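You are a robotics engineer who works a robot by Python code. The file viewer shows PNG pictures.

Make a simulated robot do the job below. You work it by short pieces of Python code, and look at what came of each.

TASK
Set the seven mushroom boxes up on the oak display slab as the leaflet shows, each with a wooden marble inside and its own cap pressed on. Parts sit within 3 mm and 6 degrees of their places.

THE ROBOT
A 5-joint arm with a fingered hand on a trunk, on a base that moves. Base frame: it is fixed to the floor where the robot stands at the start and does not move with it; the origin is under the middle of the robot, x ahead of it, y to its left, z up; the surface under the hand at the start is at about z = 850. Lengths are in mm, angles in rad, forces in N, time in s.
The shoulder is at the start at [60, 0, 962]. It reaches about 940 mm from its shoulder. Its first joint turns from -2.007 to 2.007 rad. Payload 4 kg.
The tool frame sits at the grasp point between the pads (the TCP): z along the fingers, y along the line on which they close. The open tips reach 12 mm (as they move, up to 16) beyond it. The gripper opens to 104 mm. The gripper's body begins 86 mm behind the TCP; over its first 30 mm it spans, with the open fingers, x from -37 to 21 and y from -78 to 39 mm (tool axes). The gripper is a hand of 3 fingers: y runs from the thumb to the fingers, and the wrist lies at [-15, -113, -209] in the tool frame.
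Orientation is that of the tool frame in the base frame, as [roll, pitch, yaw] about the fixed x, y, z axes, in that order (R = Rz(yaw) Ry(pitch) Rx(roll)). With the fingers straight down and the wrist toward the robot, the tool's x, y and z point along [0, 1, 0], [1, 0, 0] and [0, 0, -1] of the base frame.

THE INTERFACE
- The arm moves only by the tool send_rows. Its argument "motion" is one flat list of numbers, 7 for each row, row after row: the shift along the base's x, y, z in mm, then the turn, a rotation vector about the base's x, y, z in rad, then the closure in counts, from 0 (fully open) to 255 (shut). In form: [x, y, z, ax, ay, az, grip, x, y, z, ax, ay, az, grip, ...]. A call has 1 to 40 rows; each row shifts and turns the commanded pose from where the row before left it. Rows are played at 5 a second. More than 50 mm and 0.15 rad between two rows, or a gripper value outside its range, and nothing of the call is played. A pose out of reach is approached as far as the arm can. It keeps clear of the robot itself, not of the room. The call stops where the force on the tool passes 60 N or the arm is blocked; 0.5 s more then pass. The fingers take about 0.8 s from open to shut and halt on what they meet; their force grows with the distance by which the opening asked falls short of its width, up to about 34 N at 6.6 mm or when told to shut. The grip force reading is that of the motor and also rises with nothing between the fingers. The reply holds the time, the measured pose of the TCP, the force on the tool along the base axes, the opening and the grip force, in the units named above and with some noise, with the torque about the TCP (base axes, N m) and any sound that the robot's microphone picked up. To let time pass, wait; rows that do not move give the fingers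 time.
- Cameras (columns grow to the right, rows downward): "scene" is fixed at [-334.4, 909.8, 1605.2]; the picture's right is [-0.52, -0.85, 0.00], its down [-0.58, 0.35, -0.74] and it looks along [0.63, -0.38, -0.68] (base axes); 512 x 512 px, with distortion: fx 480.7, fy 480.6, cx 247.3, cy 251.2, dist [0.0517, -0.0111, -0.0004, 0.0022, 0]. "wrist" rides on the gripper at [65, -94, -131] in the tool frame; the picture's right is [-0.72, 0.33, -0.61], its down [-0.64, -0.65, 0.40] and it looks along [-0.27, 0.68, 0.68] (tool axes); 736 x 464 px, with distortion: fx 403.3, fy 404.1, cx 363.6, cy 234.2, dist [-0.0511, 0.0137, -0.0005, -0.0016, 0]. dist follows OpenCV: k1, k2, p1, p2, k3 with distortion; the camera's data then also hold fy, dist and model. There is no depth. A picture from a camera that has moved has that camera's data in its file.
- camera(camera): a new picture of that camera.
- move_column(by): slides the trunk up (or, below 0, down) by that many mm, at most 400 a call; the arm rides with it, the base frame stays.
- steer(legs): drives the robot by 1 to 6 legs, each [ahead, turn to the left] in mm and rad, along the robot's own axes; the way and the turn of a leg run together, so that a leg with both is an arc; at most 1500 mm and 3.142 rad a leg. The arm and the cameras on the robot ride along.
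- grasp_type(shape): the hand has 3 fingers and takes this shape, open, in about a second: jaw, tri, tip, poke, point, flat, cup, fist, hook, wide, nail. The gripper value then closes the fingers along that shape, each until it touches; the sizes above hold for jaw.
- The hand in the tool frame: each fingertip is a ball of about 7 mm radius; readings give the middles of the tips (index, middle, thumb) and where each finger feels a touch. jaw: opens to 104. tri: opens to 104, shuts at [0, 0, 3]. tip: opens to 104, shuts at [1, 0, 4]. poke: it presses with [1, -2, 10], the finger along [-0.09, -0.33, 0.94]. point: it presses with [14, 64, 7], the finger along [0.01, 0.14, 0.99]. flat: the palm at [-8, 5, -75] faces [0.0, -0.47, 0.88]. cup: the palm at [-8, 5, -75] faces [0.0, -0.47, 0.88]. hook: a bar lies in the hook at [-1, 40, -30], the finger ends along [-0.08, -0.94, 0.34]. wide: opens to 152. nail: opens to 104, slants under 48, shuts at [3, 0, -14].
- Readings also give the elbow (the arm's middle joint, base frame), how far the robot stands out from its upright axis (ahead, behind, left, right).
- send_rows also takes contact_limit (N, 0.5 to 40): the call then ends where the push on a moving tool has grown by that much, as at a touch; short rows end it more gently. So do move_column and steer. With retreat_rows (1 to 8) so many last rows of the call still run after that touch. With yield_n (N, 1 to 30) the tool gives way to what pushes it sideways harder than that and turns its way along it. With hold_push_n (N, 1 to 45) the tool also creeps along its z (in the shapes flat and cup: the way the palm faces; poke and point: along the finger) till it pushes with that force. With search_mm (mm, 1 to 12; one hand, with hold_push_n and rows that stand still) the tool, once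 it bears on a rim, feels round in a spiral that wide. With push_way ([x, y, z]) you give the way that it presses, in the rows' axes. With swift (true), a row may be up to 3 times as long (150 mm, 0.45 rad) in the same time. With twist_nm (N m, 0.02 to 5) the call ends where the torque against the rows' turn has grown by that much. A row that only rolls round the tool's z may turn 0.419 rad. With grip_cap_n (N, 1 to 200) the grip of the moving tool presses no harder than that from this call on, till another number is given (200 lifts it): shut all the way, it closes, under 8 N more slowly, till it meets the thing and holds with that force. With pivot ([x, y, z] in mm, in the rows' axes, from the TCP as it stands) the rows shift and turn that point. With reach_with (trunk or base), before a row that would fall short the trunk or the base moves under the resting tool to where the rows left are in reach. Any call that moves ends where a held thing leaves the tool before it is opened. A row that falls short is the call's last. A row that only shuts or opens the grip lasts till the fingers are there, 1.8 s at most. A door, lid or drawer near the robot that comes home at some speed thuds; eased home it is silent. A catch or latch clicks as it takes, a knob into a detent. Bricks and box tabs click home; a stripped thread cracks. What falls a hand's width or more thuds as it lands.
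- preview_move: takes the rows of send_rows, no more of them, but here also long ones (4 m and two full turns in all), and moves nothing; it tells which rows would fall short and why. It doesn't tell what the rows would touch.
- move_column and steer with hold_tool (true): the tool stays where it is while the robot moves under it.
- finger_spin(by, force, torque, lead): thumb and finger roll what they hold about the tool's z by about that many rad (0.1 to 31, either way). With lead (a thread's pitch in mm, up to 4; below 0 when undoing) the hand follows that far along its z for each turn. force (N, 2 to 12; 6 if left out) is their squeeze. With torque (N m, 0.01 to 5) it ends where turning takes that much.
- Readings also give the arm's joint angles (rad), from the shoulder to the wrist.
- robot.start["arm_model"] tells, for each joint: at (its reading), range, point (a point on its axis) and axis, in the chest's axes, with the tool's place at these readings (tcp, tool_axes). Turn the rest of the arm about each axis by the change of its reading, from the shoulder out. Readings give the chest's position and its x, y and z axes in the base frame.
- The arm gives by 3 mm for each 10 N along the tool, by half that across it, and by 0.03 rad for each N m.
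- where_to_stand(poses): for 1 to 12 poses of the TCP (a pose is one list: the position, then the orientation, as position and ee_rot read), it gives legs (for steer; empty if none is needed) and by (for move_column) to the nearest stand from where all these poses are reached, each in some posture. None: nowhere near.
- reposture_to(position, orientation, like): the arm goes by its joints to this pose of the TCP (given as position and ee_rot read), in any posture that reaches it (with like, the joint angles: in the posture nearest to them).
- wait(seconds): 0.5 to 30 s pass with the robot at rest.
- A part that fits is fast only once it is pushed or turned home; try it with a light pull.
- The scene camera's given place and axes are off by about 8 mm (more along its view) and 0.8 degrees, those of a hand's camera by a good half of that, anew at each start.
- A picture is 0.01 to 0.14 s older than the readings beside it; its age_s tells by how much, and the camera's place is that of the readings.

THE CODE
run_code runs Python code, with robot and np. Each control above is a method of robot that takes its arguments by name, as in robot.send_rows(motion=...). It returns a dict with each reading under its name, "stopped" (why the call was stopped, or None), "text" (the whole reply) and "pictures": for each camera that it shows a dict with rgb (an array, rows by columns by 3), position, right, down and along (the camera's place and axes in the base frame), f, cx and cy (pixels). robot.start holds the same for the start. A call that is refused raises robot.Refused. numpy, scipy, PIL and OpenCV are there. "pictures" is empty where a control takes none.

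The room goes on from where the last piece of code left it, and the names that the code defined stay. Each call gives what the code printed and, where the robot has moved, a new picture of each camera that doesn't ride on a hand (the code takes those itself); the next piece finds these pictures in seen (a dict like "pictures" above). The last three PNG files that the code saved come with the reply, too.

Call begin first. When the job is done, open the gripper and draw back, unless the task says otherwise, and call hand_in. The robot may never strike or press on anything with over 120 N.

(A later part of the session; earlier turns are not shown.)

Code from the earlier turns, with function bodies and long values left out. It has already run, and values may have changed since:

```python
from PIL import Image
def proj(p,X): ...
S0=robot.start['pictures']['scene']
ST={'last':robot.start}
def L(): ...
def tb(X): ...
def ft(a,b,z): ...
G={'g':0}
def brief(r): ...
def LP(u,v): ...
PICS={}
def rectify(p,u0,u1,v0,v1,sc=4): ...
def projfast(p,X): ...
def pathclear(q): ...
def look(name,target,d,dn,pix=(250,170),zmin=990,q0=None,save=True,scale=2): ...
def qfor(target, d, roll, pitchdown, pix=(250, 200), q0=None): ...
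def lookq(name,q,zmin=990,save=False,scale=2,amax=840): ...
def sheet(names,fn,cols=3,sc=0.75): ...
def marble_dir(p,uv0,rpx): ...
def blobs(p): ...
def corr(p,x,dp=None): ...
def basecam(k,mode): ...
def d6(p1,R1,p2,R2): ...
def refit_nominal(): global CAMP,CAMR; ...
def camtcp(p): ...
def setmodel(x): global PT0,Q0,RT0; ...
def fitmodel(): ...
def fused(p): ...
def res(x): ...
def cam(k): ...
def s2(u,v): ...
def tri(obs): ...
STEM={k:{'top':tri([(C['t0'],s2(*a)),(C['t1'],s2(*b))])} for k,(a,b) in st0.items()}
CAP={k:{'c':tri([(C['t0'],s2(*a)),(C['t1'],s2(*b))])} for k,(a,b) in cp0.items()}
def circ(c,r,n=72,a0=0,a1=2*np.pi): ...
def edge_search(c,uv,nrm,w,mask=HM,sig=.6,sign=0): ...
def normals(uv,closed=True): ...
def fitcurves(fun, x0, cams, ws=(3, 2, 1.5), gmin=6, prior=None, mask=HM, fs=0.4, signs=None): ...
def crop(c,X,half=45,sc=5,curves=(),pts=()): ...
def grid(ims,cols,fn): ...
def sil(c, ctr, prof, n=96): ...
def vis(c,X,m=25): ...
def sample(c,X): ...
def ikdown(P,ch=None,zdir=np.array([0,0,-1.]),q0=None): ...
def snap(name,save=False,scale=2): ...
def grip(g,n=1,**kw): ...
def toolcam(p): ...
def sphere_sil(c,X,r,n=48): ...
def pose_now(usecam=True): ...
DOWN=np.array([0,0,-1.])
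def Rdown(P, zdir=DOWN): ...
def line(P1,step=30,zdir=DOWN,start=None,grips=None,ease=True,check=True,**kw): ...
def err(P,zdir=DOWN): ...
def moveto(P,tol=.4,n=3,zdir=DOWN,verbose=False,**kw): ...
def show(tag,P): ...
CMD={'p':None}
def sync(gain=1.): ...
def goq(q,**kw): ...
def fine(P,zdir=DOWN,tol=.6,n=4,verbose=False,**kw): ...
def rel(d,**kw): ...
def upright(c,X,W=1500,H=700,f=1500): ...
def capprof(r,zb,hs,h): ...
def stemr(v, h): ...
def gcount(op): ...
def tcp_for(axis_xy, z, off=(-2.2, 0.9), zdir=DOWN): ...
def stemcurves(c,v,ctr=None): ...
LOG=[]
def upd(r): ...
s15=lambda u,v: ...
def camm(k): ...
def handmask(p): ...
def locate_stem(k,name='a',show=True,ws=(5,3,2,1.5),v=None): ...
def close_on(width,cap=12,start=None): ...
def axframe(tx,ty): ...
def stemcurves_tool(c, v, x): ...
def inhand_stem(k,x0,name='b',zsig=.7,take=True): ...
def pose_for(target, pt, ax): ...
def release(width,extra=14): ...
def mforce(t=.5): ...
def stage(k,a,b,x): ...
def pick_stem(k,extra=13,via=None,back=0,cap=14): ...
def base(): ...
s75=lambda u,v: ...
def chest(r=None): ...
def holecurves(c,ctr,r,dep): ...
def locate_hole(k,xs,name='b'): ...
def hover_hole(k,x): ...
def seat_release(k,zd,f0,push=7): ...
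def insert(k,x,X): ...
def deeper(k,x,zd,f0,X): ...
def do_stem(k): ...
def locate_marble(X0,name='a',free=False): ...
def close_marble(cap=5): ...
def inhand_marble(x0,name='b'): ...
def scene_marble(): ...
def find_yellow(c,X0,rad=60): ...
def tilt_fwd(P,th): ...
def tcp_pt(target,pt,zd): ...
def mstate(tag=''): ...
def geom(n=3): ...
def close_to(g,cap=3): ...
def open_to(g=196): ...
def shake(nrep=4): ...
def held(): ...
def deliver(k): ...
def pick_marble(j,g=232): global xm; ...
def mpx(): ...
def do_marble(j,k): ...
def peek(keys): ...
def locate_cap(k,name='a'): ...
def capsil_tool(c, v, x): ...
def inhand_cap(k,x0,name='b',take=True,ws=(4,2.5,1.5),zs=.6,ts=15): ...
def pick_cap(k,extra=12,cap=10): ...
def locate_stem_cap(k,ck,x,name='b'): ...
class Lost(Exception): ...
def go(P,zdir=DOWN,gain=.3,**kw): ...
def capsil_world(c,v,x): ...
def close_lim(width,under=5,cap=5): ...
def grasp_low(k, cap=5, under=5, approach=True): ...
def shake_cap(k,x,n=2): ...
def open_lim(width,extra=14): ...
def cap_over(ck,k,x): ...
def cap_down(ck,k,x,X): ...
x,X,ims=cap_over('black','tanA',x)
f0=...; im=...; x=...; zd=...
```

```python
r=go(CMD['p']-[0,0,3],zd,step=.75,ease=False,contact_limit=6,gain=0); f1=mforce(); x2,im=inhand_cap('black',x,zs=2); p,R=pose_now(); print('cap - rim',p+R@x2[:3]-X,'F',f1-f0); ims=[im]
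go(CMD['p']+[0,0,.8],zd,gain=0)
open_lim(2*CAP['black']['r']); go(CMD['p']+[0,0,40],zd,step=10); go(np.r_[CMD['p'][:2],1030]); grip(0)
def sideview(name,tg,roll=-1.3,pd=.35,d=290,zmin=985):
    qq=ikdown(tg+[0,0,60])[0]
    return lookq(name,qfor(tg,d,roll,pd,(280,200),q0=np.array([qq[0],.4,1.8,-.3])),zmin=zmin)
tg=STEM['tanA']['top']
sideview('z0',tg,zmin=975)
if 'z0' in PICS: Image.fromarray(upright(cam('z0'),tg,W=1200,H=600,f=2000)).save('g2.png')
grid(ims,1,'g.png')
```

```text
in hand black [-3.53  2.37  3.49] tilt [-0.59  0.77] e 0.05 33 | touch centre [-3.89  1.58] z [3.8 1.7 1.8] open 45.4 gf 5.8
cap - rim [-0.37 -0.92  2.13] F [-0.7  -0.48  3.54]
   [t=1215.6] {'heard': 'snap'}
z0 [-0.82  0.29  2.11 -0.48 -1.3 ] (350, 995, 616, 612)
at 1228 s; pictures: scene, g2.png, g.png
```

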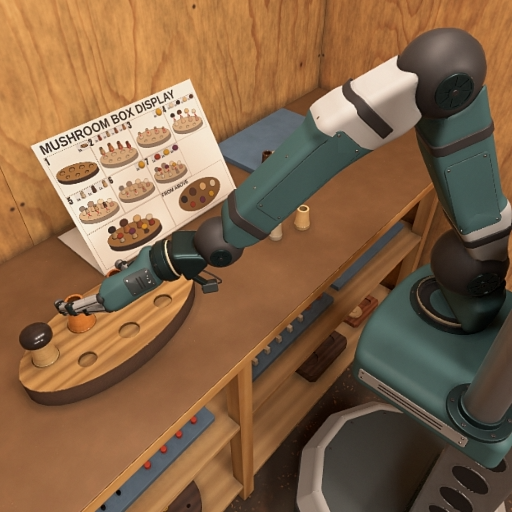

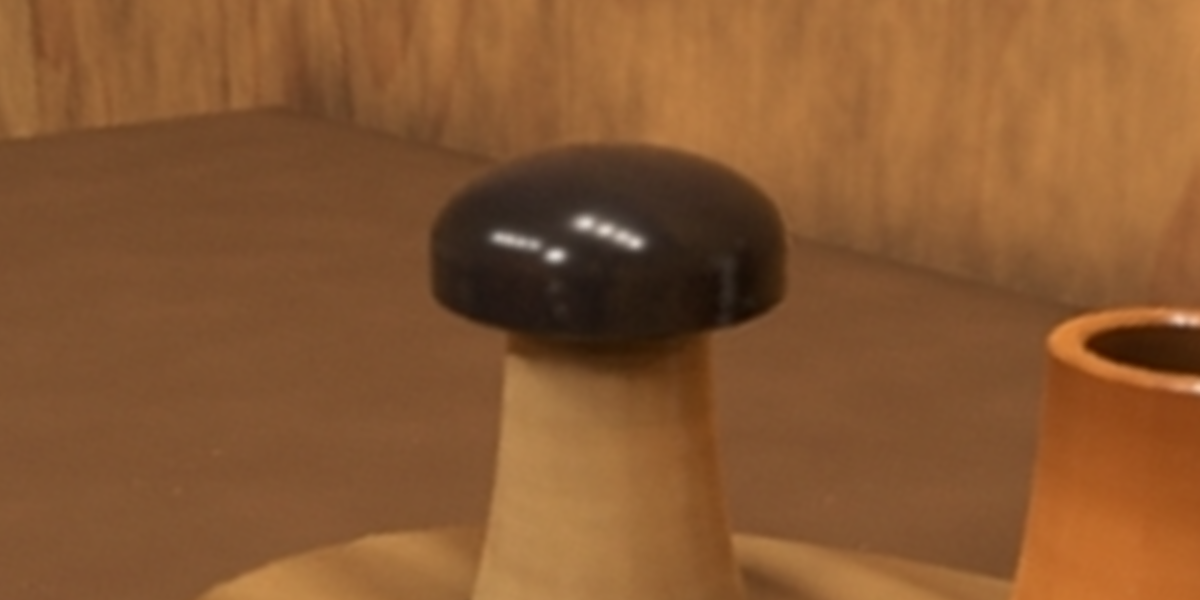

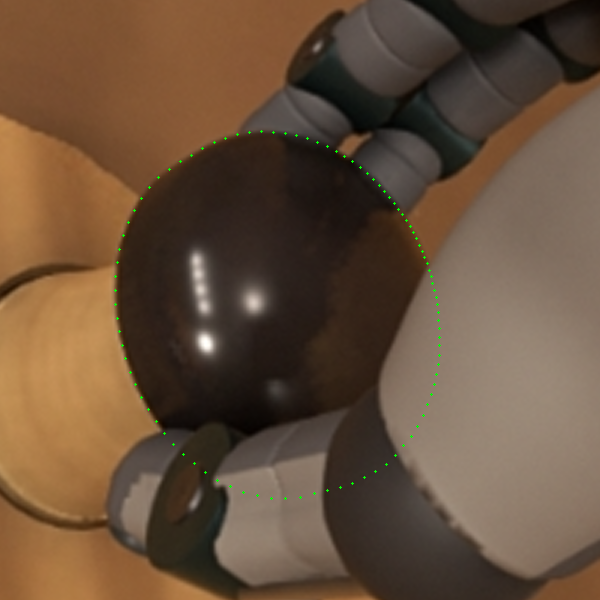

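```python
for e in LOG:
    if 1210<e['t']<1218: print(e['t'],e['position'],e['wrist_force'],e['opening'],e['grip_force'],e.get('heard'))
def measure_cap(ck,k,names,z0=None):
    v=CAP[ck]; cams=[cam(n) for n in names]; t=STEM[k]['top']
    f=lambda x,c:capsil_world(c,v,x)
    x,e,n=fitcurves(f,np.r_[t+[0,0,.5],0,0],cams,ws=(4,2.5,1.5),gmin=4,prior=lambda x:[(x[0]-t[0])*.5,(x[1]-t[1])*.5])
    print(ck,'cap - rim',x[:3]-t,'tilt',np.degrees(x[3:]/1000),round(e,2),n)
    return crop(cams[0],t,half=60,sc=5,curves=f(x,cams[0]))
im=measure_cap('black','tanA',['z0'])
c=cam('z0'); v=STEM['orange']; f=lambda x,c:[projfast(c,circ(np.r_[v['top'][:2],x[0]],v['ri'])),projfast(c,circ(np.r_[v['top'][:2],x[0]],v['ro']))]
print('orange rim z in this view',fitcurves(f,[v['top'][2]],[c],ws=(2,1.5))[0]-v['top'][2])
grid([im],1,'g.png')
```

```text
1212.0 [274.3, 966.6, 951.8] [-0.2, -0.1, 3.3] 45.0 6.2 None
1212.9 [274.3, 966.6, 951.5] [-0.2, 0.5, 2.5] 45.4 5.8 None
1213.2 [274.3, 966.6, 951.5] [-0.2, -0.6, 2.9] 45.4 6.1 None
1215.6 [275.3, 966.9, 950.4] [-0.2, -0.1, 1.2] 66.0 0.0 snap
1217.1 [275.1, 967.3, 990.6] [0.7, 0.9, -1.1] 66.7 0.1 None
black cap - rim [1.97 1.31 1.76] tilt [ 1.35 -0.91] 0.2 95
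orange rim z in this view [0.93]
at 1228 s; pictures: g.png
```

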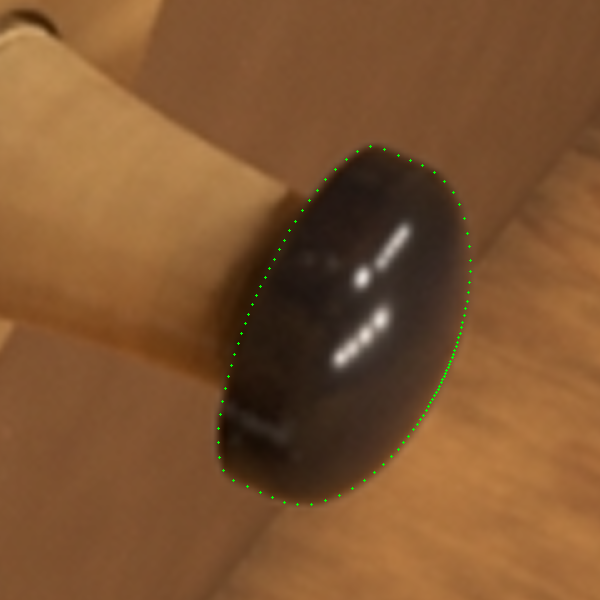

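```python
def press_cap(ck,k,X,F=18,approach=True):
    v=CAP[ck]; apex=np.r_[X[:2],STEM[k]['top'][2]+v['hs']+v['h']]
    T=tcp_pt(apex,np.array([-1.5,0.,11.5]),DOWN)
    go(np.r_[CMD['p'][:2],max(CMD['p'][2],T[2]+22)],step=12)
    r=upd(robot.send_rows(motion=[0,0,0,0,0,0,255]*2,grip_cap_n=10)); G['g']=255
    go(np.r_[T[:2],CMD['p'][2]]); fine(T+[0,0,8],tol=.9,n=2,step=10); f0=mforce()
    r=go(T-[0,0,5],step=1.2,ease=False,contact_limit=2.5,gain=0); f1=mforce(); z0=pose_now()[0][2]; print(' contact z-T %.1f'%(z0-T[2]),f1-f0)
    for i in range(8):
        r=go(CMD['p']-[0,0,2.2],step=1.1,ease=False,contact_limit=14,gain=0); f1=mforce(); print('  z-T %.1f'%(pose_now()[0][2]-T[2]),f1-f0)
        if f1[2]-f0[2]>F: break
    go(CMD['p']+[0,0,11],step=3,gain=0); sync(); f0=mforce()
    r=go(T-[0,0,6],step=1.2,ease=False,contact_limit=2.5,gain=0); f1=mforce(); z1=pose_now()[0][2]; print(' contact after z-T %.1f'%(z1-T[2]),f1-f0)
    go(CMD['p']+[0,0,10],step=5,gain=0); go(np.r_[CMD['p'][:2],1030])
XT={'tanA':X}
q=ikdown(ft(520,780,1060))[0]; print(pathclear(q)); goq(q); sync()
press_cap('black','tanA',X)
```

```text
(350, 1005, 593, 612)
STOP stopped in row 7: the force on the tool changed by as much as was asked; the commanded pose now lies on the row's line, as far along as the tool got
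 contact z-T 1.6 [0.13 0.   1.11]
  z-T 2.4 [ 0.03 -0.6   3.94]
  z-T 2.2 [ 0.79 -0.17  6.9 ]
  z-T 1.5 [ 0.65 -0.58 10.32]
  z-T 1.5 [-0.41 -2.08 13.32]
  z-T 1.5 [-0.28 -0.38 16.48]
  z-T 1.5 [-0.98 -0.48 19.43]
STOP stopped in row 3: the force on the tool changed by as much as was asked; the commanded pose now lies on the row's line, as far along as the tool got
 contact after z-T 2.4 [-0.56 -0.13 -1.54]
at 1262 s; pictures: scene
```

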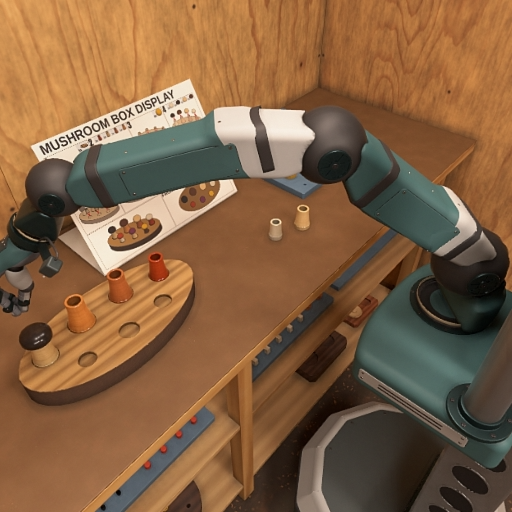

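```python
def unsocket(k,a,b,extra=11):
    v=CAP[k]; ims=[]
    grip(gcount(2*v['r']+extra),2,grip_cap_n=6)
    xc=np.array([-2.6,1.0,11.2]); T=tcp_pt(v['c'],xc,DOWN); rad=Rdown(T)[0][:,1]*[1,1,0]
    if tb(CMD['p'])[1]>450: go(ft(520,300,1030),step=40)
    go(np.r_[(T-14*rad)[:2],990],step=40); go(T-10*rad+[0,0,45])
    X,ok,im=locate_cap(k); ims.append(im)
    if not ok: return False,ims
    X=(X+v['c'])/2; T=tcp_pt(X,xc,DOWN)
    fine(T+[0,0,27],tol=.9,n=1); r=fine(T+[0,0,4],tol=.7,n=2,contact_limit=3,step=5)
    if r['stopped']: return False,ims
    r=go(CMD['p']-[0,0,8],step=.8,ease=False,contact_limit=2,gain=0); upd(robot.wait(seconds=.5)); p,R=pose_now(); x0=np.r_[R.T@(X-p),0,0]; print('cap in tool',x0[:3],L().get('touch'))
    if x0[2]>12.3: print('TOO HIGH'); return False,ims
    close_lim(2*v['r'],10,6)
    go(CMD['p']+[0,0,11],step=3,gain=0); x,im=inhand_cap(k,x0); ims.append(im)
    if not held() or abs(x[3:]).max()>90: print('BAD HOLD'); ST['x']=x; return False,ims
    T=tcp_pt(ft(a,b,874.6),x[:3],DOWN); go(np.r_[T[:2],CMD['p'][2]],step=12,gain=0)
    r=go(T-[0,0,3],step=1.2,ease=False,contact_limit=2,gain=0); p,R=pose_now(); c=p+R@x[:3]; print('set down at',tb(c))
    open_lim(2*v['r']); go(CMD['p']+[0,0,30],step=10); v['c']=np.r_[c[:2],874.6]
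    return True,ims
ok,ims=unsocket('brown',598,-38)
if ok:
    x,i2=grasp_low('brown',cap=6,under=10,approach=False); ims+=i2
    if x is not None: x,i2=shake_cap('brown',x,2); ims+=i2[-1:]
grid(ims,3,'g.png')
```

```text
cap brown shift [0.17 0.55] e 0.18 n 83
STOP stopped in row 7: the force on the tool changed by as much as was asked; the commanded pose now lies on the row's line, as far along as the tool got
cap in tool [-2.81  0.09 11.12] [None, [-7.3, 42.0, 11.9], None]
closed: open 52.1 gf 5.9 F [-0.5, -0.5, 1.0] tips [[5.5, 34.7, 3.8], [-10.9, 34.1, 3.6], [-0.1, -33.1, 2.4]] [[4.9, 29.5, 4.7], [-9.2, 29.3, 6.0], [0.4, -27.6, 4.1]]
in hand brown [-2.32  0.74 11.13] tilt [ 0.31 -0.14] e 0.13 41 | touch centre [-2.8   0.72] z [5.3 4.8 3.5] open 52.1 gf 6.0
STOP stopped in row 7: the force on the tool changed by as much as was asked; the commanded pose now lies on the row's line, as far along as the tool got
set down at [596.81 -37.11 874.44]
cap brown shift [0.42 0.76] e 0.2 n 73
cap in tool [-3.21  0.91  6.26] None
closed: open 51.6 gf 6.2 F [-0.2, -0.4, -0.1] tips [[5.8, 34.3, 4.1], [-10.6, 34.3, 3.3], [0.3, -32.3, 2.6]] [[4.8, 29.4, 3.1], [-8.7, 29.0, 3.3], [0.1, -26.2, 2.1]]
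in hand brown [-3.23  2.28  6.25] tilt [ 0.09 -1.51] e 0.09 35 | touch centre [-1.37  1.69] z [3.1 3.3 2.1] open 51.6 gf 6.2
in hand brown [-3.49  1.7   6.1 ] tilt [-0.25 -1.77] e 0.1 36 | touch centre [-4.41  1.51] z [3.3 2.4 2.8] open 51.5 gf 5.7
in hand brown [-2.94  1.91  6.29] tilt [ 0.3  -0.21] e 0.14 36 | touch centre [-4.18  2.17] z [3.7 4.2 2. ] open 51.2 gf 6.0
     1306.4 [[6.2, 33.8, 3.9], [-10.6, 34.3, 3.3], [-0.4, -31.7, 2.8]]
in hand brown [-2.94  1.94  6.31] tilt [ 0.32 -0.21] e 0.07 36 | touch centre [-0.91  2.48] z [4.2 3.6 1.9] open 51.2 gf 6.2
     1310.8 [[6.2, 33.8, 3.9], [-10.6, 34.3, 3.3], [-0.4, -31.7, 2.8]]
at 1311 s; pictures: scene, g.png
```

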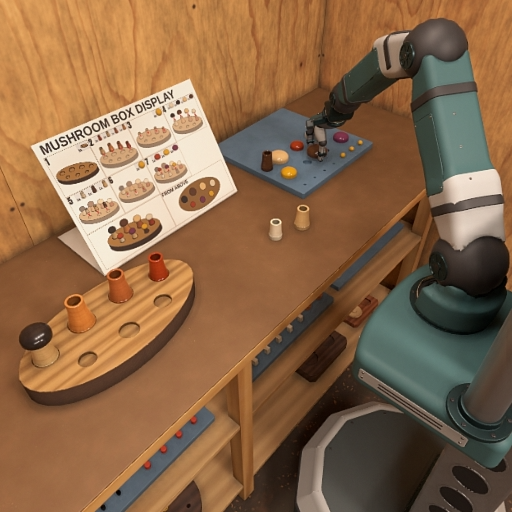

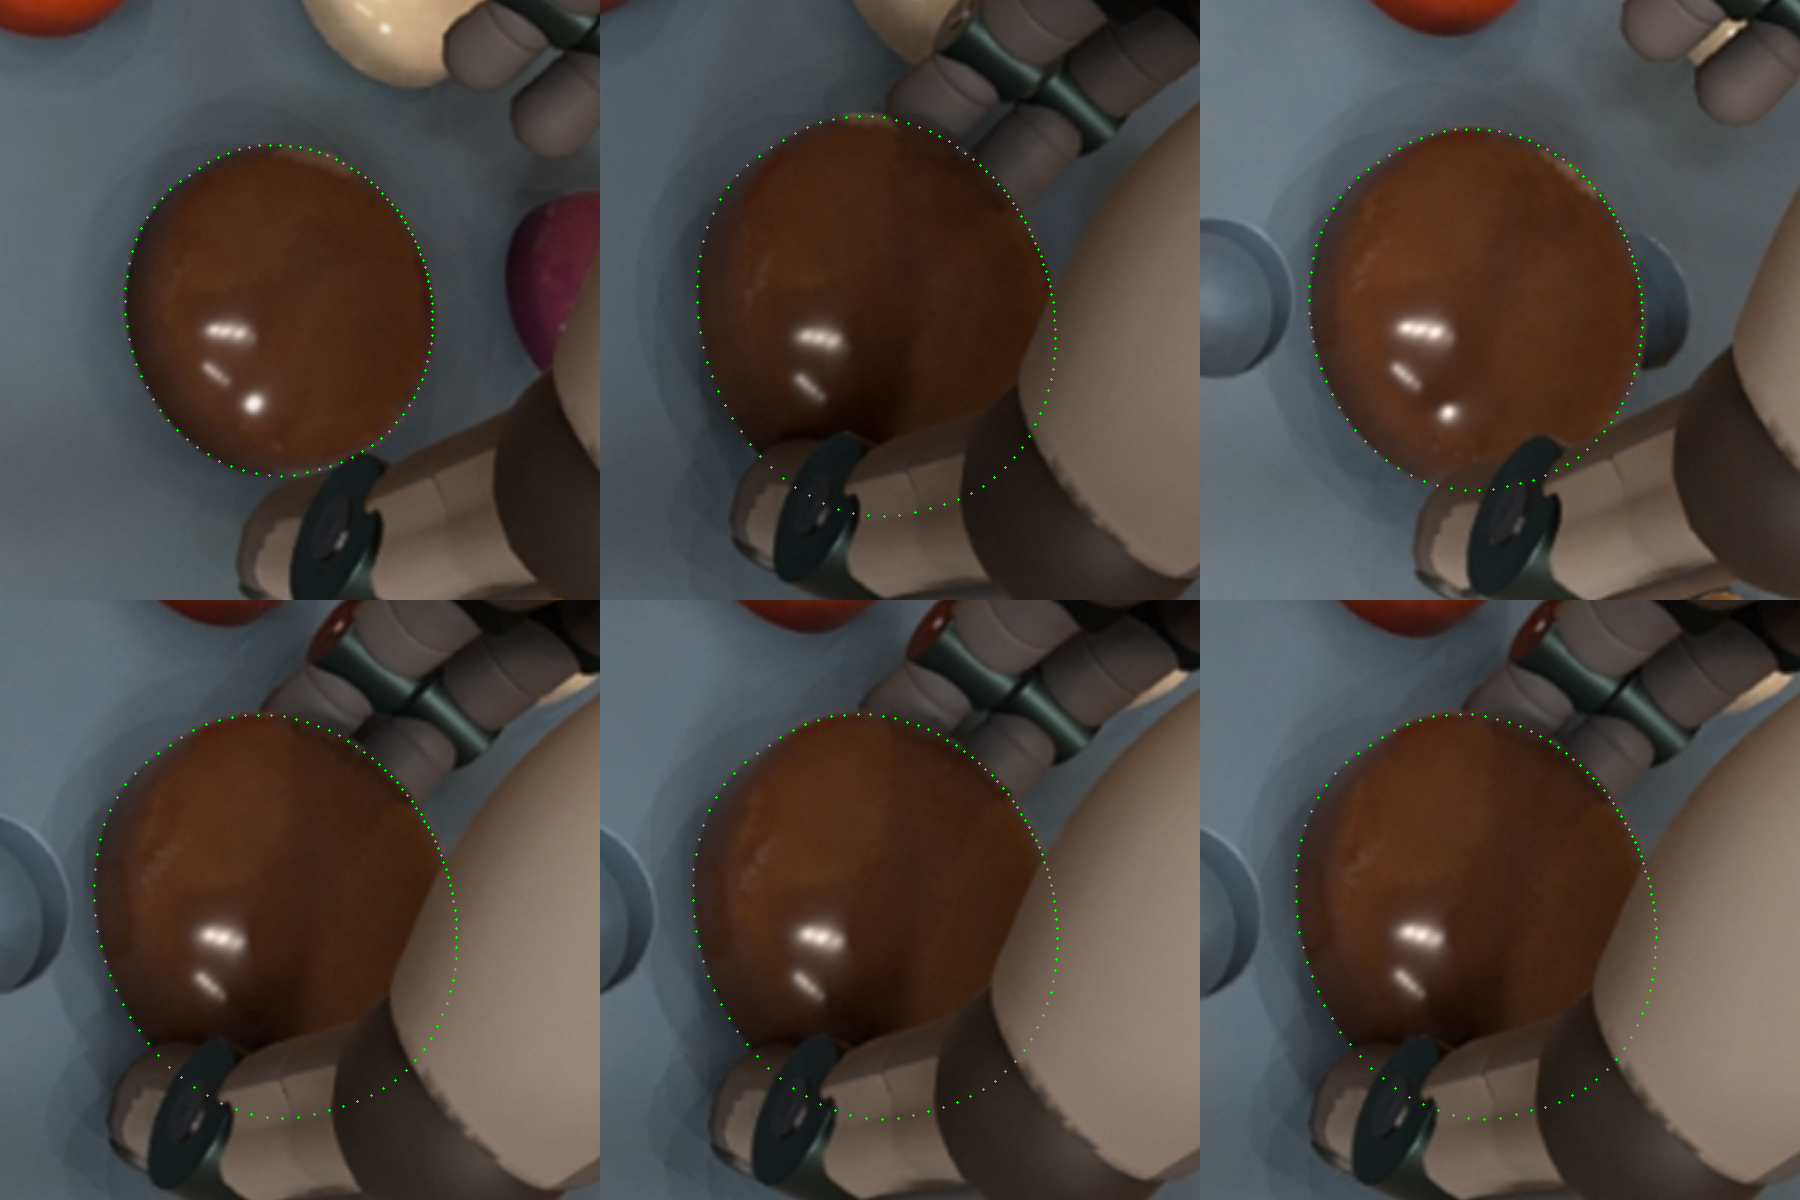

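```python
x,X,ims=cap_over('brown','orange',x)
if x is not None:
    x,zd,f0,d,im=cap_down('brown','orange',x,X); ims.append(im)
grid(ims,3,'g.png')
```

```text
in hand brown [-3.13  2.21  6.26] tilt [ 0.34 -1.28] e 0.09 34 | touch centre [-4.92  2.15] z [3.  3.6 1.5] open 51.4 gf 5.7
locate orange shift [1.05 0.08] e 0.13 n 77
locate orange shift [1.14 0.34] e 0.14 n 53
in hand brown [-3.11  2.42  6.35] tilt [ 0.39 -0.95] e 0.12 32 | touch centre [-3.15  2.43] z [3.  2.6 1.6] open 51.3 gf 5.7
in hand brown [-3.08  2.46  6.29] tilt [ 0.15 -0.99] e 0.07 34 | touch centre [-5.48  2.14] z [2.6 3.2 1.5] open 51.3 gf 6.4
cap - rim [ 0.16  0.11 10.1 ]
STOP stopped in row 13: the force on the tool changed by as much as was asked; the commanded pose now lies on the row's line, as far along as the tool got
cap - rim [ 0.16 -1.25  0.99] F [0.2  0.4  0.91] M [-0.01, 0.02, -0.02]
in hand brown [-3.17  3.14  6.16] tilt [-0.18 -0.95] e 0.11 35 | touch centre [-4.34  2.06] z [3.8 2.9 2. ] open 51.4 gf 5.4
at 1340 s; pictures: scene, g.png
```

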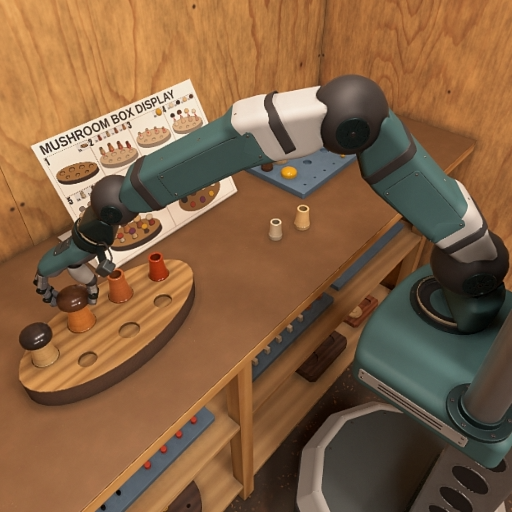

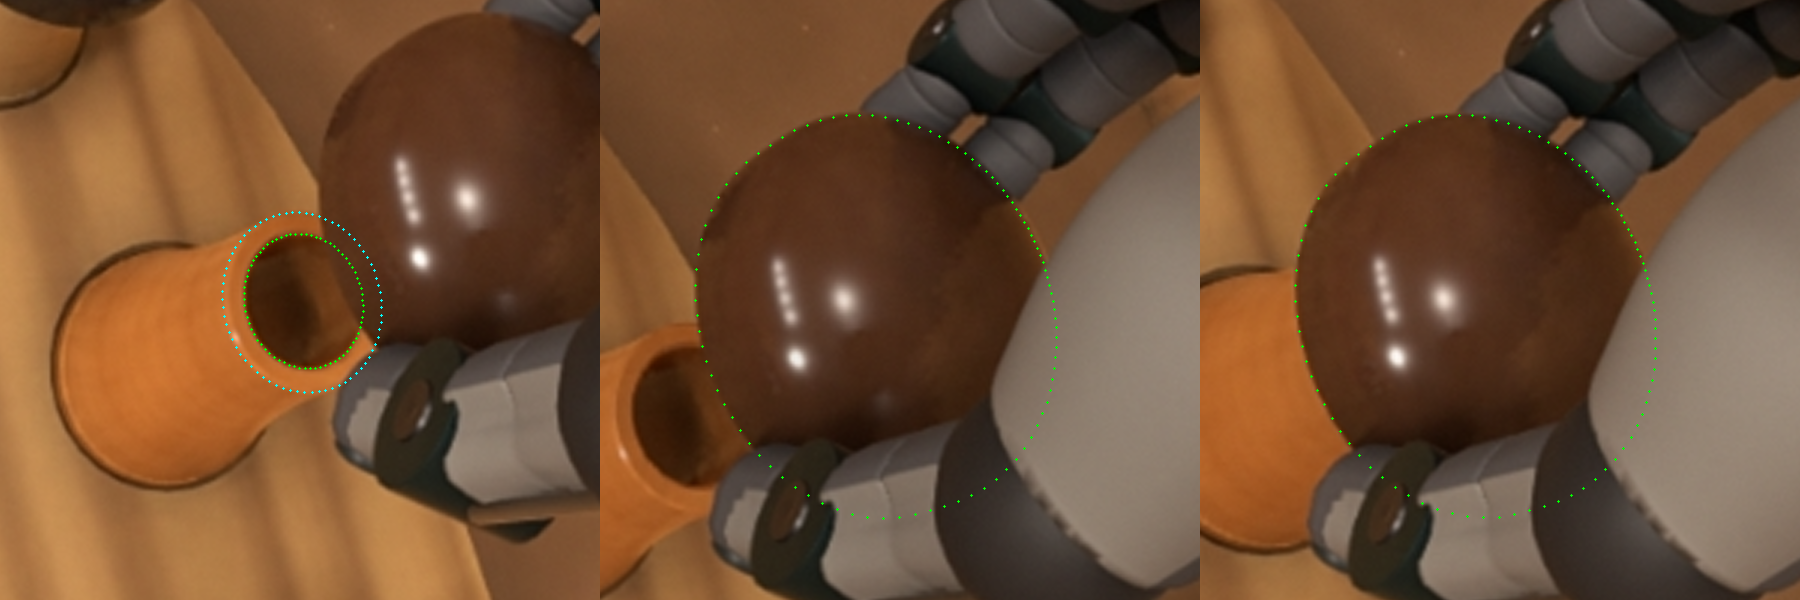

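```python
def press_cap(ck,k,X,F=16):
    v=CAP[ck]; apex=np.r_[X[:2],STEM[k]['top'][2]+v['hs']+v['h']]
    T=tcp_pt(apex,np.array([-1.5,0.,11.5]),DOWN)
    go(np.r_[CMD['p'][:2],max(CMD['p'][2],T[2]+18)],step=10)
    r=upd(robot.send_rows(motion=[0,0,0,0,0,0,255]*2,grip_cap_n=10)); G['g']=255
    go(np.r_[T[:2],CMD['p'][2]]); fine(T+[0,0,9],tol=.9,n=2,step=10); f0=mforce()
    r=go(T-[0,0,5],step=1.2,ease=False,contact_limit=2.5,gain=0); f1=mforce(); z0=pose_now()[0][2]; print(' contact z-T %.1f'%(z0-T[2]),f1-f0)
    for i in range(8):
        r=go(CMD['p']-[0,0,3],step=1.0,ease=False,contact_limit=14,gain=0); f1=mforce(); print('  z-T %.1f'%(pose_now()[0][2]-T[2]),f1-f0)
        if f1[2]-f0[2]>F: break
    go(CMD['p']+[0,0,25],step=4,gain=0); sync(); go(np.r_[CMD['p'][:2],1030])
def finish_cap(ck,k,X,zd):
    open_lim(2*CAP[ck]['r']); press_cap(ck,k,X); XT[k]=X
finish_cap('brown','orange',X,zd)
```

```text
[t=1342.4] {'heard': 'snap'}
STOP stopped in row 10: the force on the tool changed by as much as was asked; the commanded pose now lies on the row's line, as far along as the tool got
 contact z-T 1.2 [-0.39  0.18  0.33]
  z-T 0.9 [ 0.2  -0.79  5.3 ]
  z-T 1.2 [ 0.15 -0.86 10.4 ]
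  z-T 0.7 [-0.73 -0.18 15.29]
  z-T 0.7 [-1.47 -0.61 20.03]
at 1361 s; pictures: scene
```

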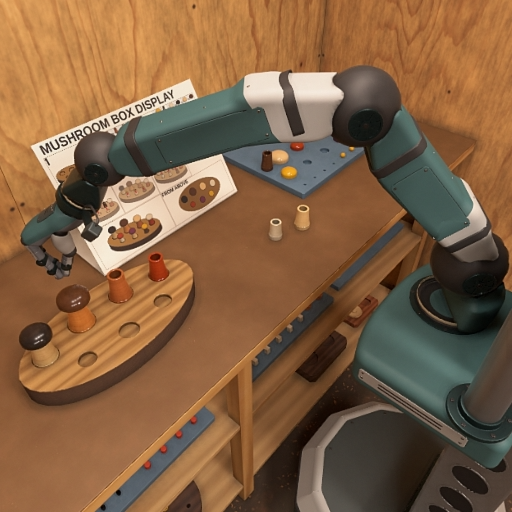

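```python
def get_cap(ck,a,b):
    ok,ims=unsocket(ck,a,b); x=None
    if ok:
        x,i2=grasp_low(ck,cap=6,under=10,approach=False); ims+=i2[:1]
        if x is not None:
            x,i2=shake_cap(ck,x,2); ims+=i2[-1:]
            if not held() or abs(x[3:]).max()>60 or L()['grip_force']<4: print('DOUBTFUL HOLD'); ST['x']=x; x=None
    return x,ims
def put_cap(ck,k,x):
    x,X,ims=cap_over(ck,k,x)
    if x is None: return ims,False
    x,zd,f0,d,im=cap_down(ck,k,x,X); ims.append(im); ST.update(x=x,X=X,zd=zd,f0=f0)
    if d[2]>2.8: print('NOT IN'); return ims,False
    finish_cap(ck,k,X,zd); return ims,True
x,ims=get_cap('tan',706,24); grid(ims,2,'g.png')
```

```text
cap tan shift [1.03 0.53] e 0.2 n 83
STOP stopped in row 9: the force on the tool changed by as much as was asked; the commanded pose now lies on the row's line, as far along as the tool got
cap in tool [-1.76  0.89 10.69] [None, [-7.0, 40.0, 12.4], None]
closed: open 48.2 gf 6.3 F [0.5, -0.5, 1.7] tips [[5.9, 31.6, 3.9], [-11.4, 31.7, 3.7], [0.1, -31.5, 2.5]] [[5.3, 25.9, 4.3], [-10.4, 26.7, 4.4], [-1.0, -27.3, 5.1]]
in hand tan [-2.43 -0.31 10.82] tilt [0.99 1.69] e 0.09 39 | touch centre [-3.78  0.15] z [5.  5.  3.9] open 48.1 gf 6.3
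STOP stopped in row 7: the force on the tool changed by as much as was asked; the commanded pose now lies on the row's line, as far along as the tool got
set down at [705.6   23.91 874.95]
cap tan shift [ 0.13 -1.1 ] e 0.2 n 72
cap in tool [-2.64  0.95  7.05] None
closed: open 49.1 gf 5.9 F [-0.2, 0.0, -0.5] tips [[5.8, 31.3, 4.0], [-11.0, 32.7, 3.7], [0.0, -30.0, 2.3]] [[5.5, 26.0, 3.1], [-9.9, 26.5, 3.6], [-0.9, -26.3, 2.2]]
in hand tan [-2.23  1.11  7.19] tilt [1.05 1.62] e 0.09 36 | touch centre [-3.43  0.38] z [3.1 3.6 2.2] open 49.1 gf 5.9
in hand tan [-1.53  0.65  7.09] tilt [0.79 1.81] e 0.07 37 | touch centre [-3.2   0.86] z [3.  3.2 3.5] open 48.1 gf 5.9
in hand tan [-2.34  0.5   6.86] tilt [0.33 0.26] e 0.06 36 | touch centre [-3.85  0.2 ] z [3.5 2.  2.4] open 48.5 gf 6.5
     1407.5 [[6.0, 30.4, 3.9], [-11.7, 33.2, 3.6], [0.2, -32.1, 3.3]]
in hand tan [-2.58  0.61  6.9 ] tilt [0.37 0.5 ] e 0.07 36 | touch centre [-3.39  0.48] z [2.7 2.7 1.6] open 48.5 gf 6.2
     1412.0 [[6.0, 30.4, 3.9], [-11.7, 33.2, 3.6], [0.2, -32.1, 3.3]]
at 1412 s; pictures: scene, g.png
```

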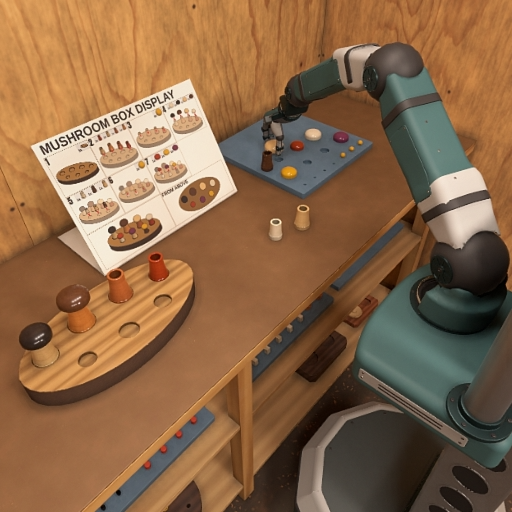

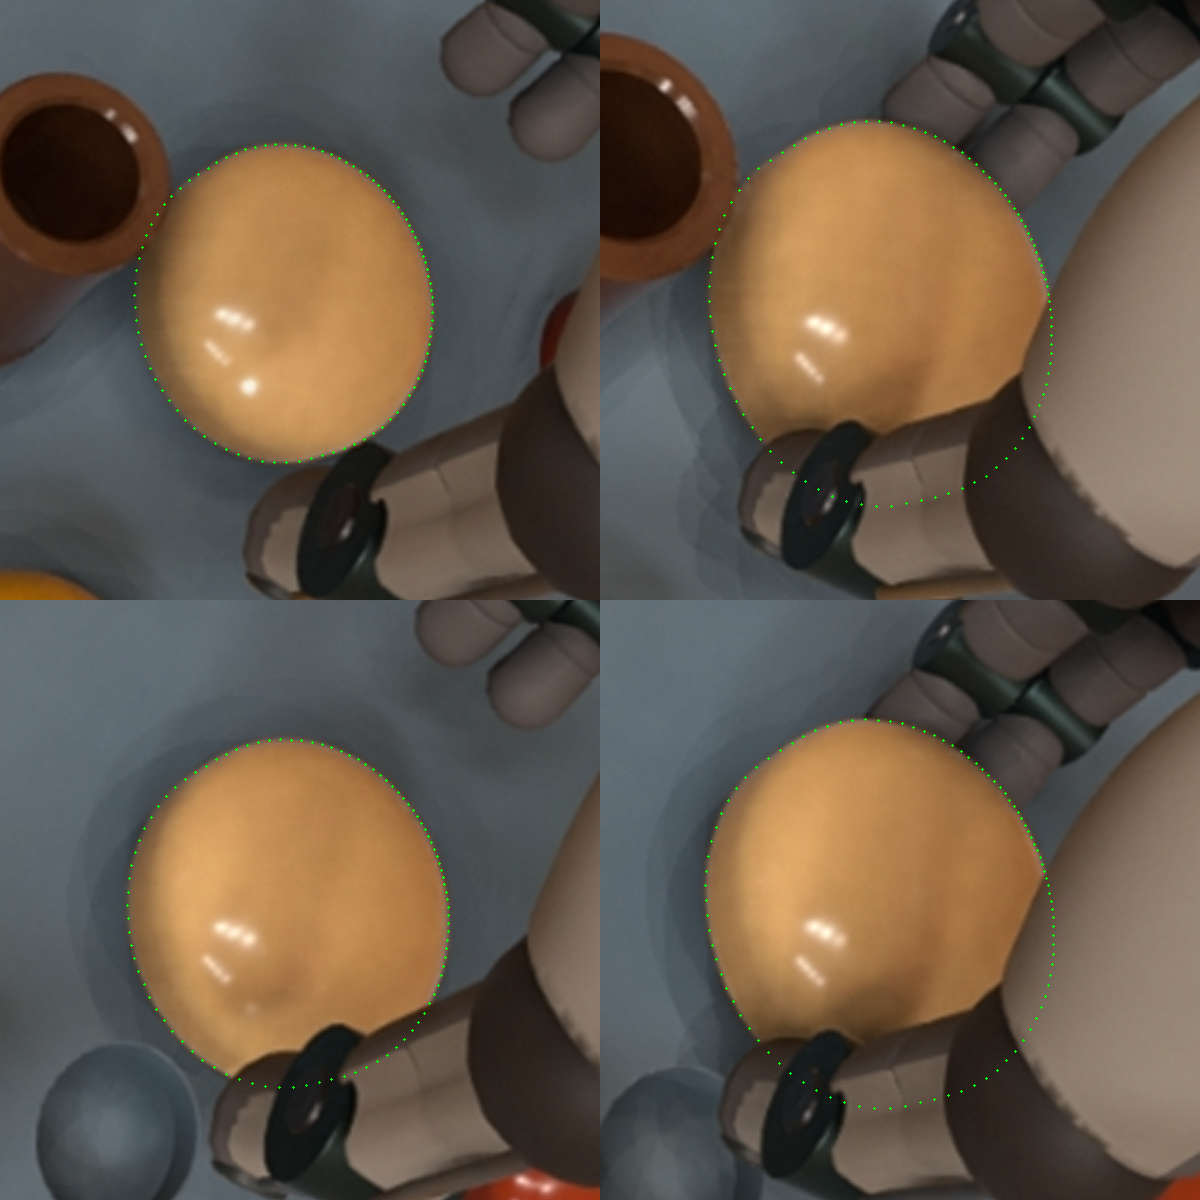

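```python
go(np.r_[CMD['p'][:2],925],step=12); go(ft(590,25,925),step=18,gain=0)
ims,ok=put_cap('tan','rust',x); print(ok); grid(ims,3,'g.png')
```

```text
in hand tan [-2.65  0.96  6.86] tilt [0.27 1.  ] e 0.07 35 | touch centre [-5.59  0.43] z [2.9 3.4 2.7] open 48.7 gf 5.9
locate rust shift [ 0.63 -0.27] e 0.19 n 91
locate rust shift [ 0.47 -0.23] e 0.16 n 65
in hand tan [-2.71  0.99  6.9 ] tilt [0.43 1.48] e 0.07 35 | touch centre [-3.63  0.66] z [3.3 3.9 1.9] open 48.7 gf 5.3
in hand tan [-3.29  0.98  6.9 ] tilt [0.38 1.87] e 0.08 34 | touch centre [-5.45  0.47] z [3.1 3.4 1.9] open 48.5 gf 5.5
cap - rim [ 0.41 -0.04  9.69]
STOP stopped in row 12: the force on the tool changed by as much as was asked; the commanded pose now lies on the row's line, as far along as the tool got
cap - rim [-0.09  0.27  1.01] F [ 0.27 -0.38  1.27] M [0.01, 0.01, 0.01]
in hand tan [-3.11  1.26  6.65] tilt [-0.18  1.84] e 0.08 34 | touch centre [-3.47  0.04] z [2.1 3.6 2. ] open 49.2 gf 6.0
   [t=1443.5] {'heard': 'snap'}
STOP stopped in row 9: the force on the tool changed by as much as was asked; the commanded pose now lies on the row's line, as far along as the tool got
 contact z-T 0.2 [-0.23 -0.75  0.2 ]
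  z-T -0.1 [-1.1  -0.7   6.27]
  z-T 0.2 [-1.34 -1.56  9.91]
  z-T -0.1 [-1.23 -0.97 14.96]
  z-T 0.2 [-1.87 -1.43 22.09]
True
at 1473 s; pictures: scene, g.png
```

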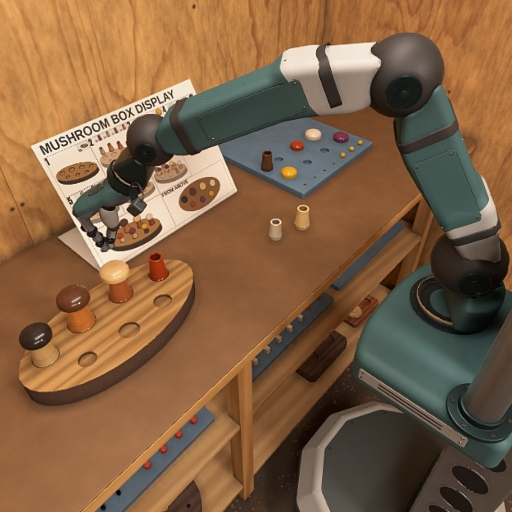

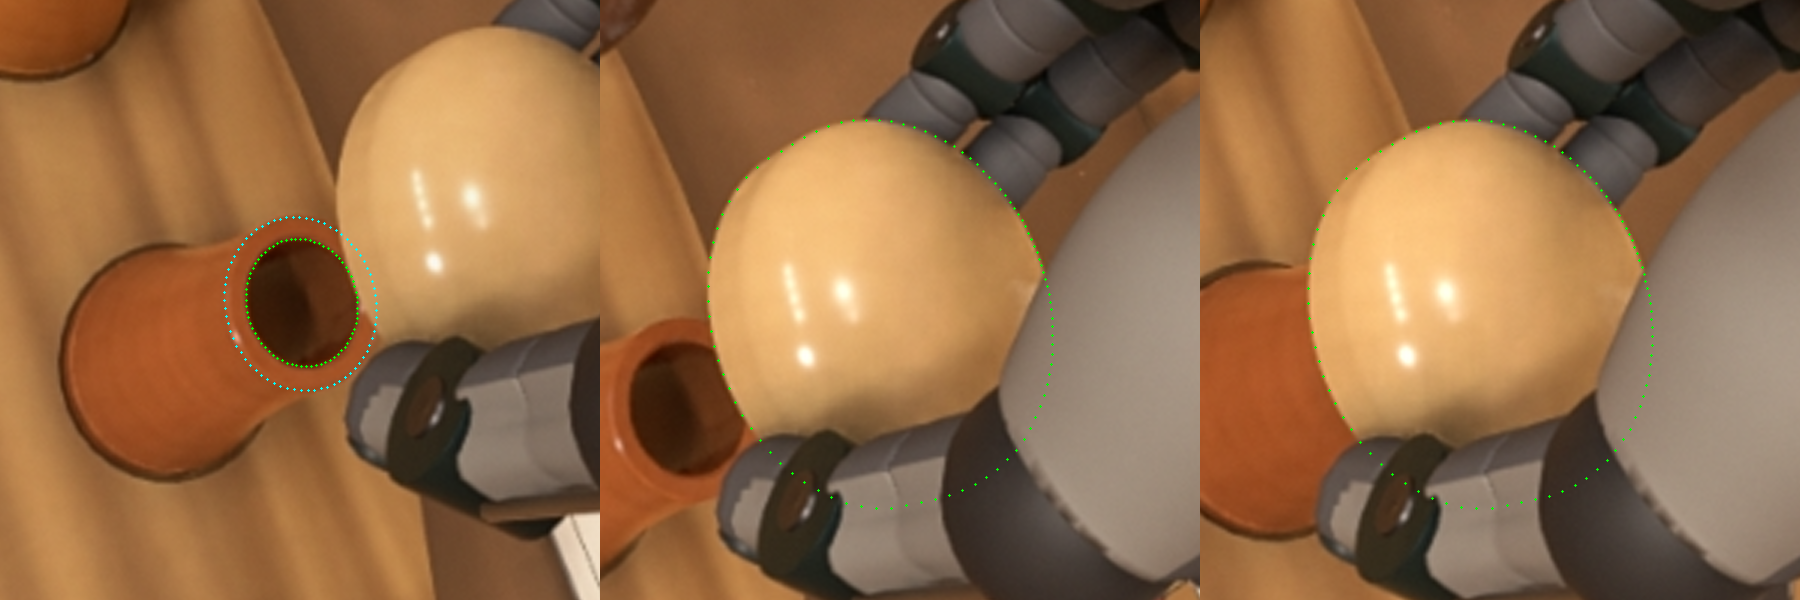

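```python
x,ims=get_cap('cream',636,-98)
if x is not None:
    i2,ok=put_cap('cream','red',x); print(ok); ims=ims[1:]+i2
grid(ims,3,'g.png')
```

```text
cap cream shift [-0.53  0.17] e 0.22 n 86
STOP stopped in row 10: the force on the tool changed by as much as was asked; the commanded pose now lies on the row's line, as far along as the tool got
cap in tool [-2.96  0.76 11.35] [None, [-7.2, 36.3, 11.7], None]
closed: open 43.2 gf 5.9 F [-0.1, 0.0, 2.0] tips [[6.0, 28.9, 4.2], [-11.8, 30.8, 2.7], [0.5, -28.3, 2.6]] [[4.2, 24.2, 4.2], [-9.1, 25.6, 3.8], [1.2, -24.0, 5.4]]
in hand cream [-3.38  1.71 10.75] tilt [-0.27 -0.12] e 0.07 40 | touch centre [-2.45  1.9 ] z [4.3 4.  3.9] open 44.4 gf 6.1
STOP stopped in row 8: the force on the tool changed by as much as was asked; the commanded pose now lies on the row's line, as far along as the tool got
set down at [635.9  -98.25 875.07]
cap cream shift [ 1.12 -0.03] e 0.33 n 75
cap in tool [-2.04  2.16  6.53] None
closed: open 42.7 gf 5.9 F [-0.2, 0.8, -1.5] tips [[6.0, 28.6, 4.1], [-10.9, 29.9, 3.8], [0.3, -27.6, 2.6]] [[5.9, 24.3, 3.5], [-8.6, 23.8, 3.0], [0.0, -23.0, 2.1]]
in hand cream [-2.29  1.22  6.47] tilt [-0.06 -0.95] e 0.07 34 | touch centre [-0.55  1.06] z [3.5 3.  2.1] open 42.7 gf 5.9
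in hand cream [-2.25  1.21  6.48] tilt [-0.03 -1.04] e 0.07 34 | touch centre [-3.41  1.07] z [4.6 4.  2.2] open 42.8 gf 5.8
in hand cream [-2.49  1.07  6.53] tilt [-0.02 -0.2 ] e 0.06 34 | touch centre [-3.2   1.08] z [4.4 2.7 2. ] open 42.0 gf 6.0
     1520.9 [[6.2, 28.4, 4.5], [-11.4, 29.7, 4.2], [0.3, -27.6, 2.6]]
in hand cream [-2.5   1.05  6.5 ] tilt [-0.09 -0.11] e 0.06 34 | touch centre [-1.8   0.83] z [4.3 3.4 2. ] open 42.0 gf 5.8
     1525.2 [[6.2, 28.4, 4.5], [-11.4, 29.7, 4.2], [0.3, -27.6, 2.6]]
in hand cream [-2.5   1.16  6.27] tilt [-0.44 -0.15] e 0.05 33 | touch centre [-2.79  0.77] z [3.8 2.5 1.7] open 42.0 gf 5.6
locate red shift [ 0.37 -0.31] e 0.17 n 110
locate red shift [ 0.36 -0.08] e 0.18 n 81
in hand cream [-2.51  1.23  6.26] tilt [-0.5   0.06] e 0.09 31 | touch centre [-2.75  0.67] z [3.4 2.2 2. ] open 41.9 gf 6.0
in hand cream [-2.55  1.26  6.41] tilt [-0.22  0.33] e 0.07 33 | touch centre [-2.17  1.37] z [3.2 3.  1.7] open 41.9 gf 6.0
cap - rim [ 0.11 -0.2  10.69]
STOP stopped in row 12: the force on the tool changed by as much as was asked; the commanded pose now lies on the row's line, as far along as the tool got
cap - rim [-0.74  0.15  1.9 ] F [ 0.16 -0.41  0.97] M [0.01, -0.01, 0.03]
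in hand cream [-2.57  0.84  5.54] tilt [-0.52  0.17] e 0.07 33 | touch centre [-2.83  0.7 ] z [2.3 3.1 2.2] open 41.9 gf 6.3
   [t=1553.6] {'heard': 'snap'}
STOP stopped in row 10: the force on the tool changed by as much as was asked; the commanded pose now lies on the row's line, as far along as the tool got
 contact z-T 0.5 [-0.04 -0.14  0.73]
  z-T -0.2 [-1.42  0.17  6.32]
  z-T -0.5 [-0.33 -1.85 12.21]
  z-T -0.7 [-1.04 -0.56 17.89]
True
at 1572 s; pictures: scene, g.png
```

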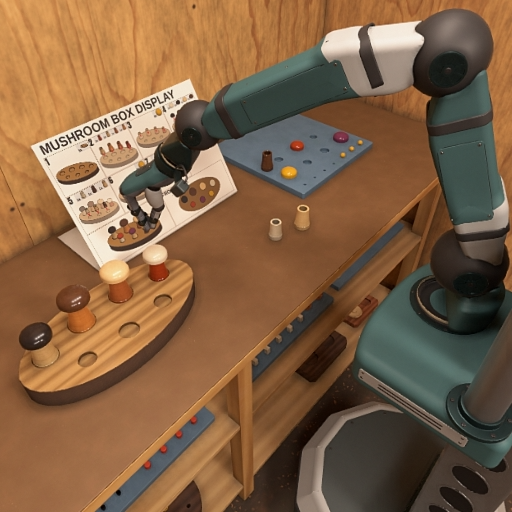

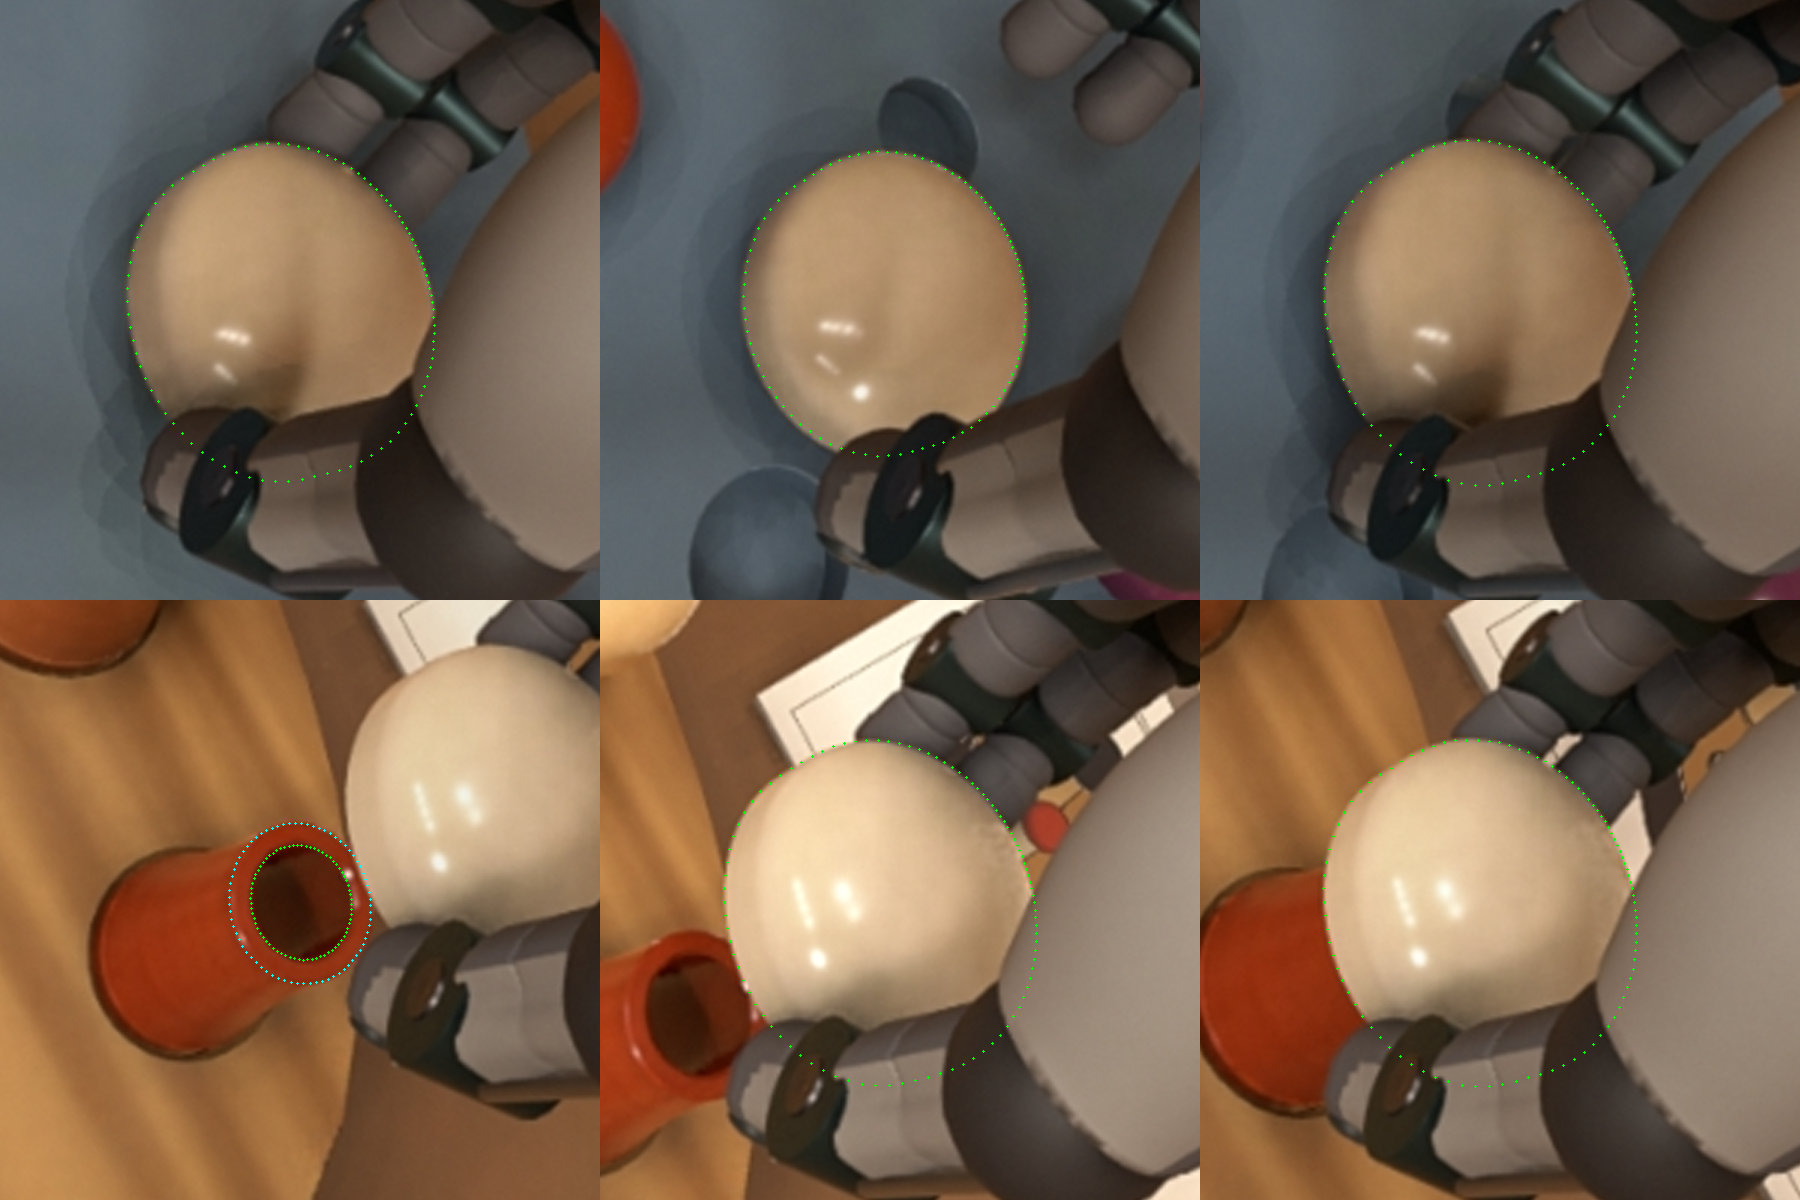

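```python
go(ft(420,620,1120))
# a place in front of the scene camera
for a,b,z in [(250,800,1300),(220,830,1330),(300,780,1280)]:
    P=ft(a,b,z); q,e=ikdown(P); print(q,e,proj(S0,P),proj(S0,P+[0,0,90]),np.linalg.norm(P-S0['position']))
```

```text
[-1.17  0.11  1.21  1.18  0.  ] 5.17850899588243e-13 [[122.92 253.35]] [[103.05 171.18]] 463.2181002841114
[-1.24  0.22  0.97  1.3   0.  ] 3.3853190671180666e-13 [[109.58 261.66]] [[ 84.17 168.33]] 413.00038436778897
[-1.07  0.1   1.29  1.11  0.  ] 7.534751271142034e-13 [[111.94 235.75]] [[ 92.66 160.22]] 517.0414299689987
at 1574 s; pictures: scene
```

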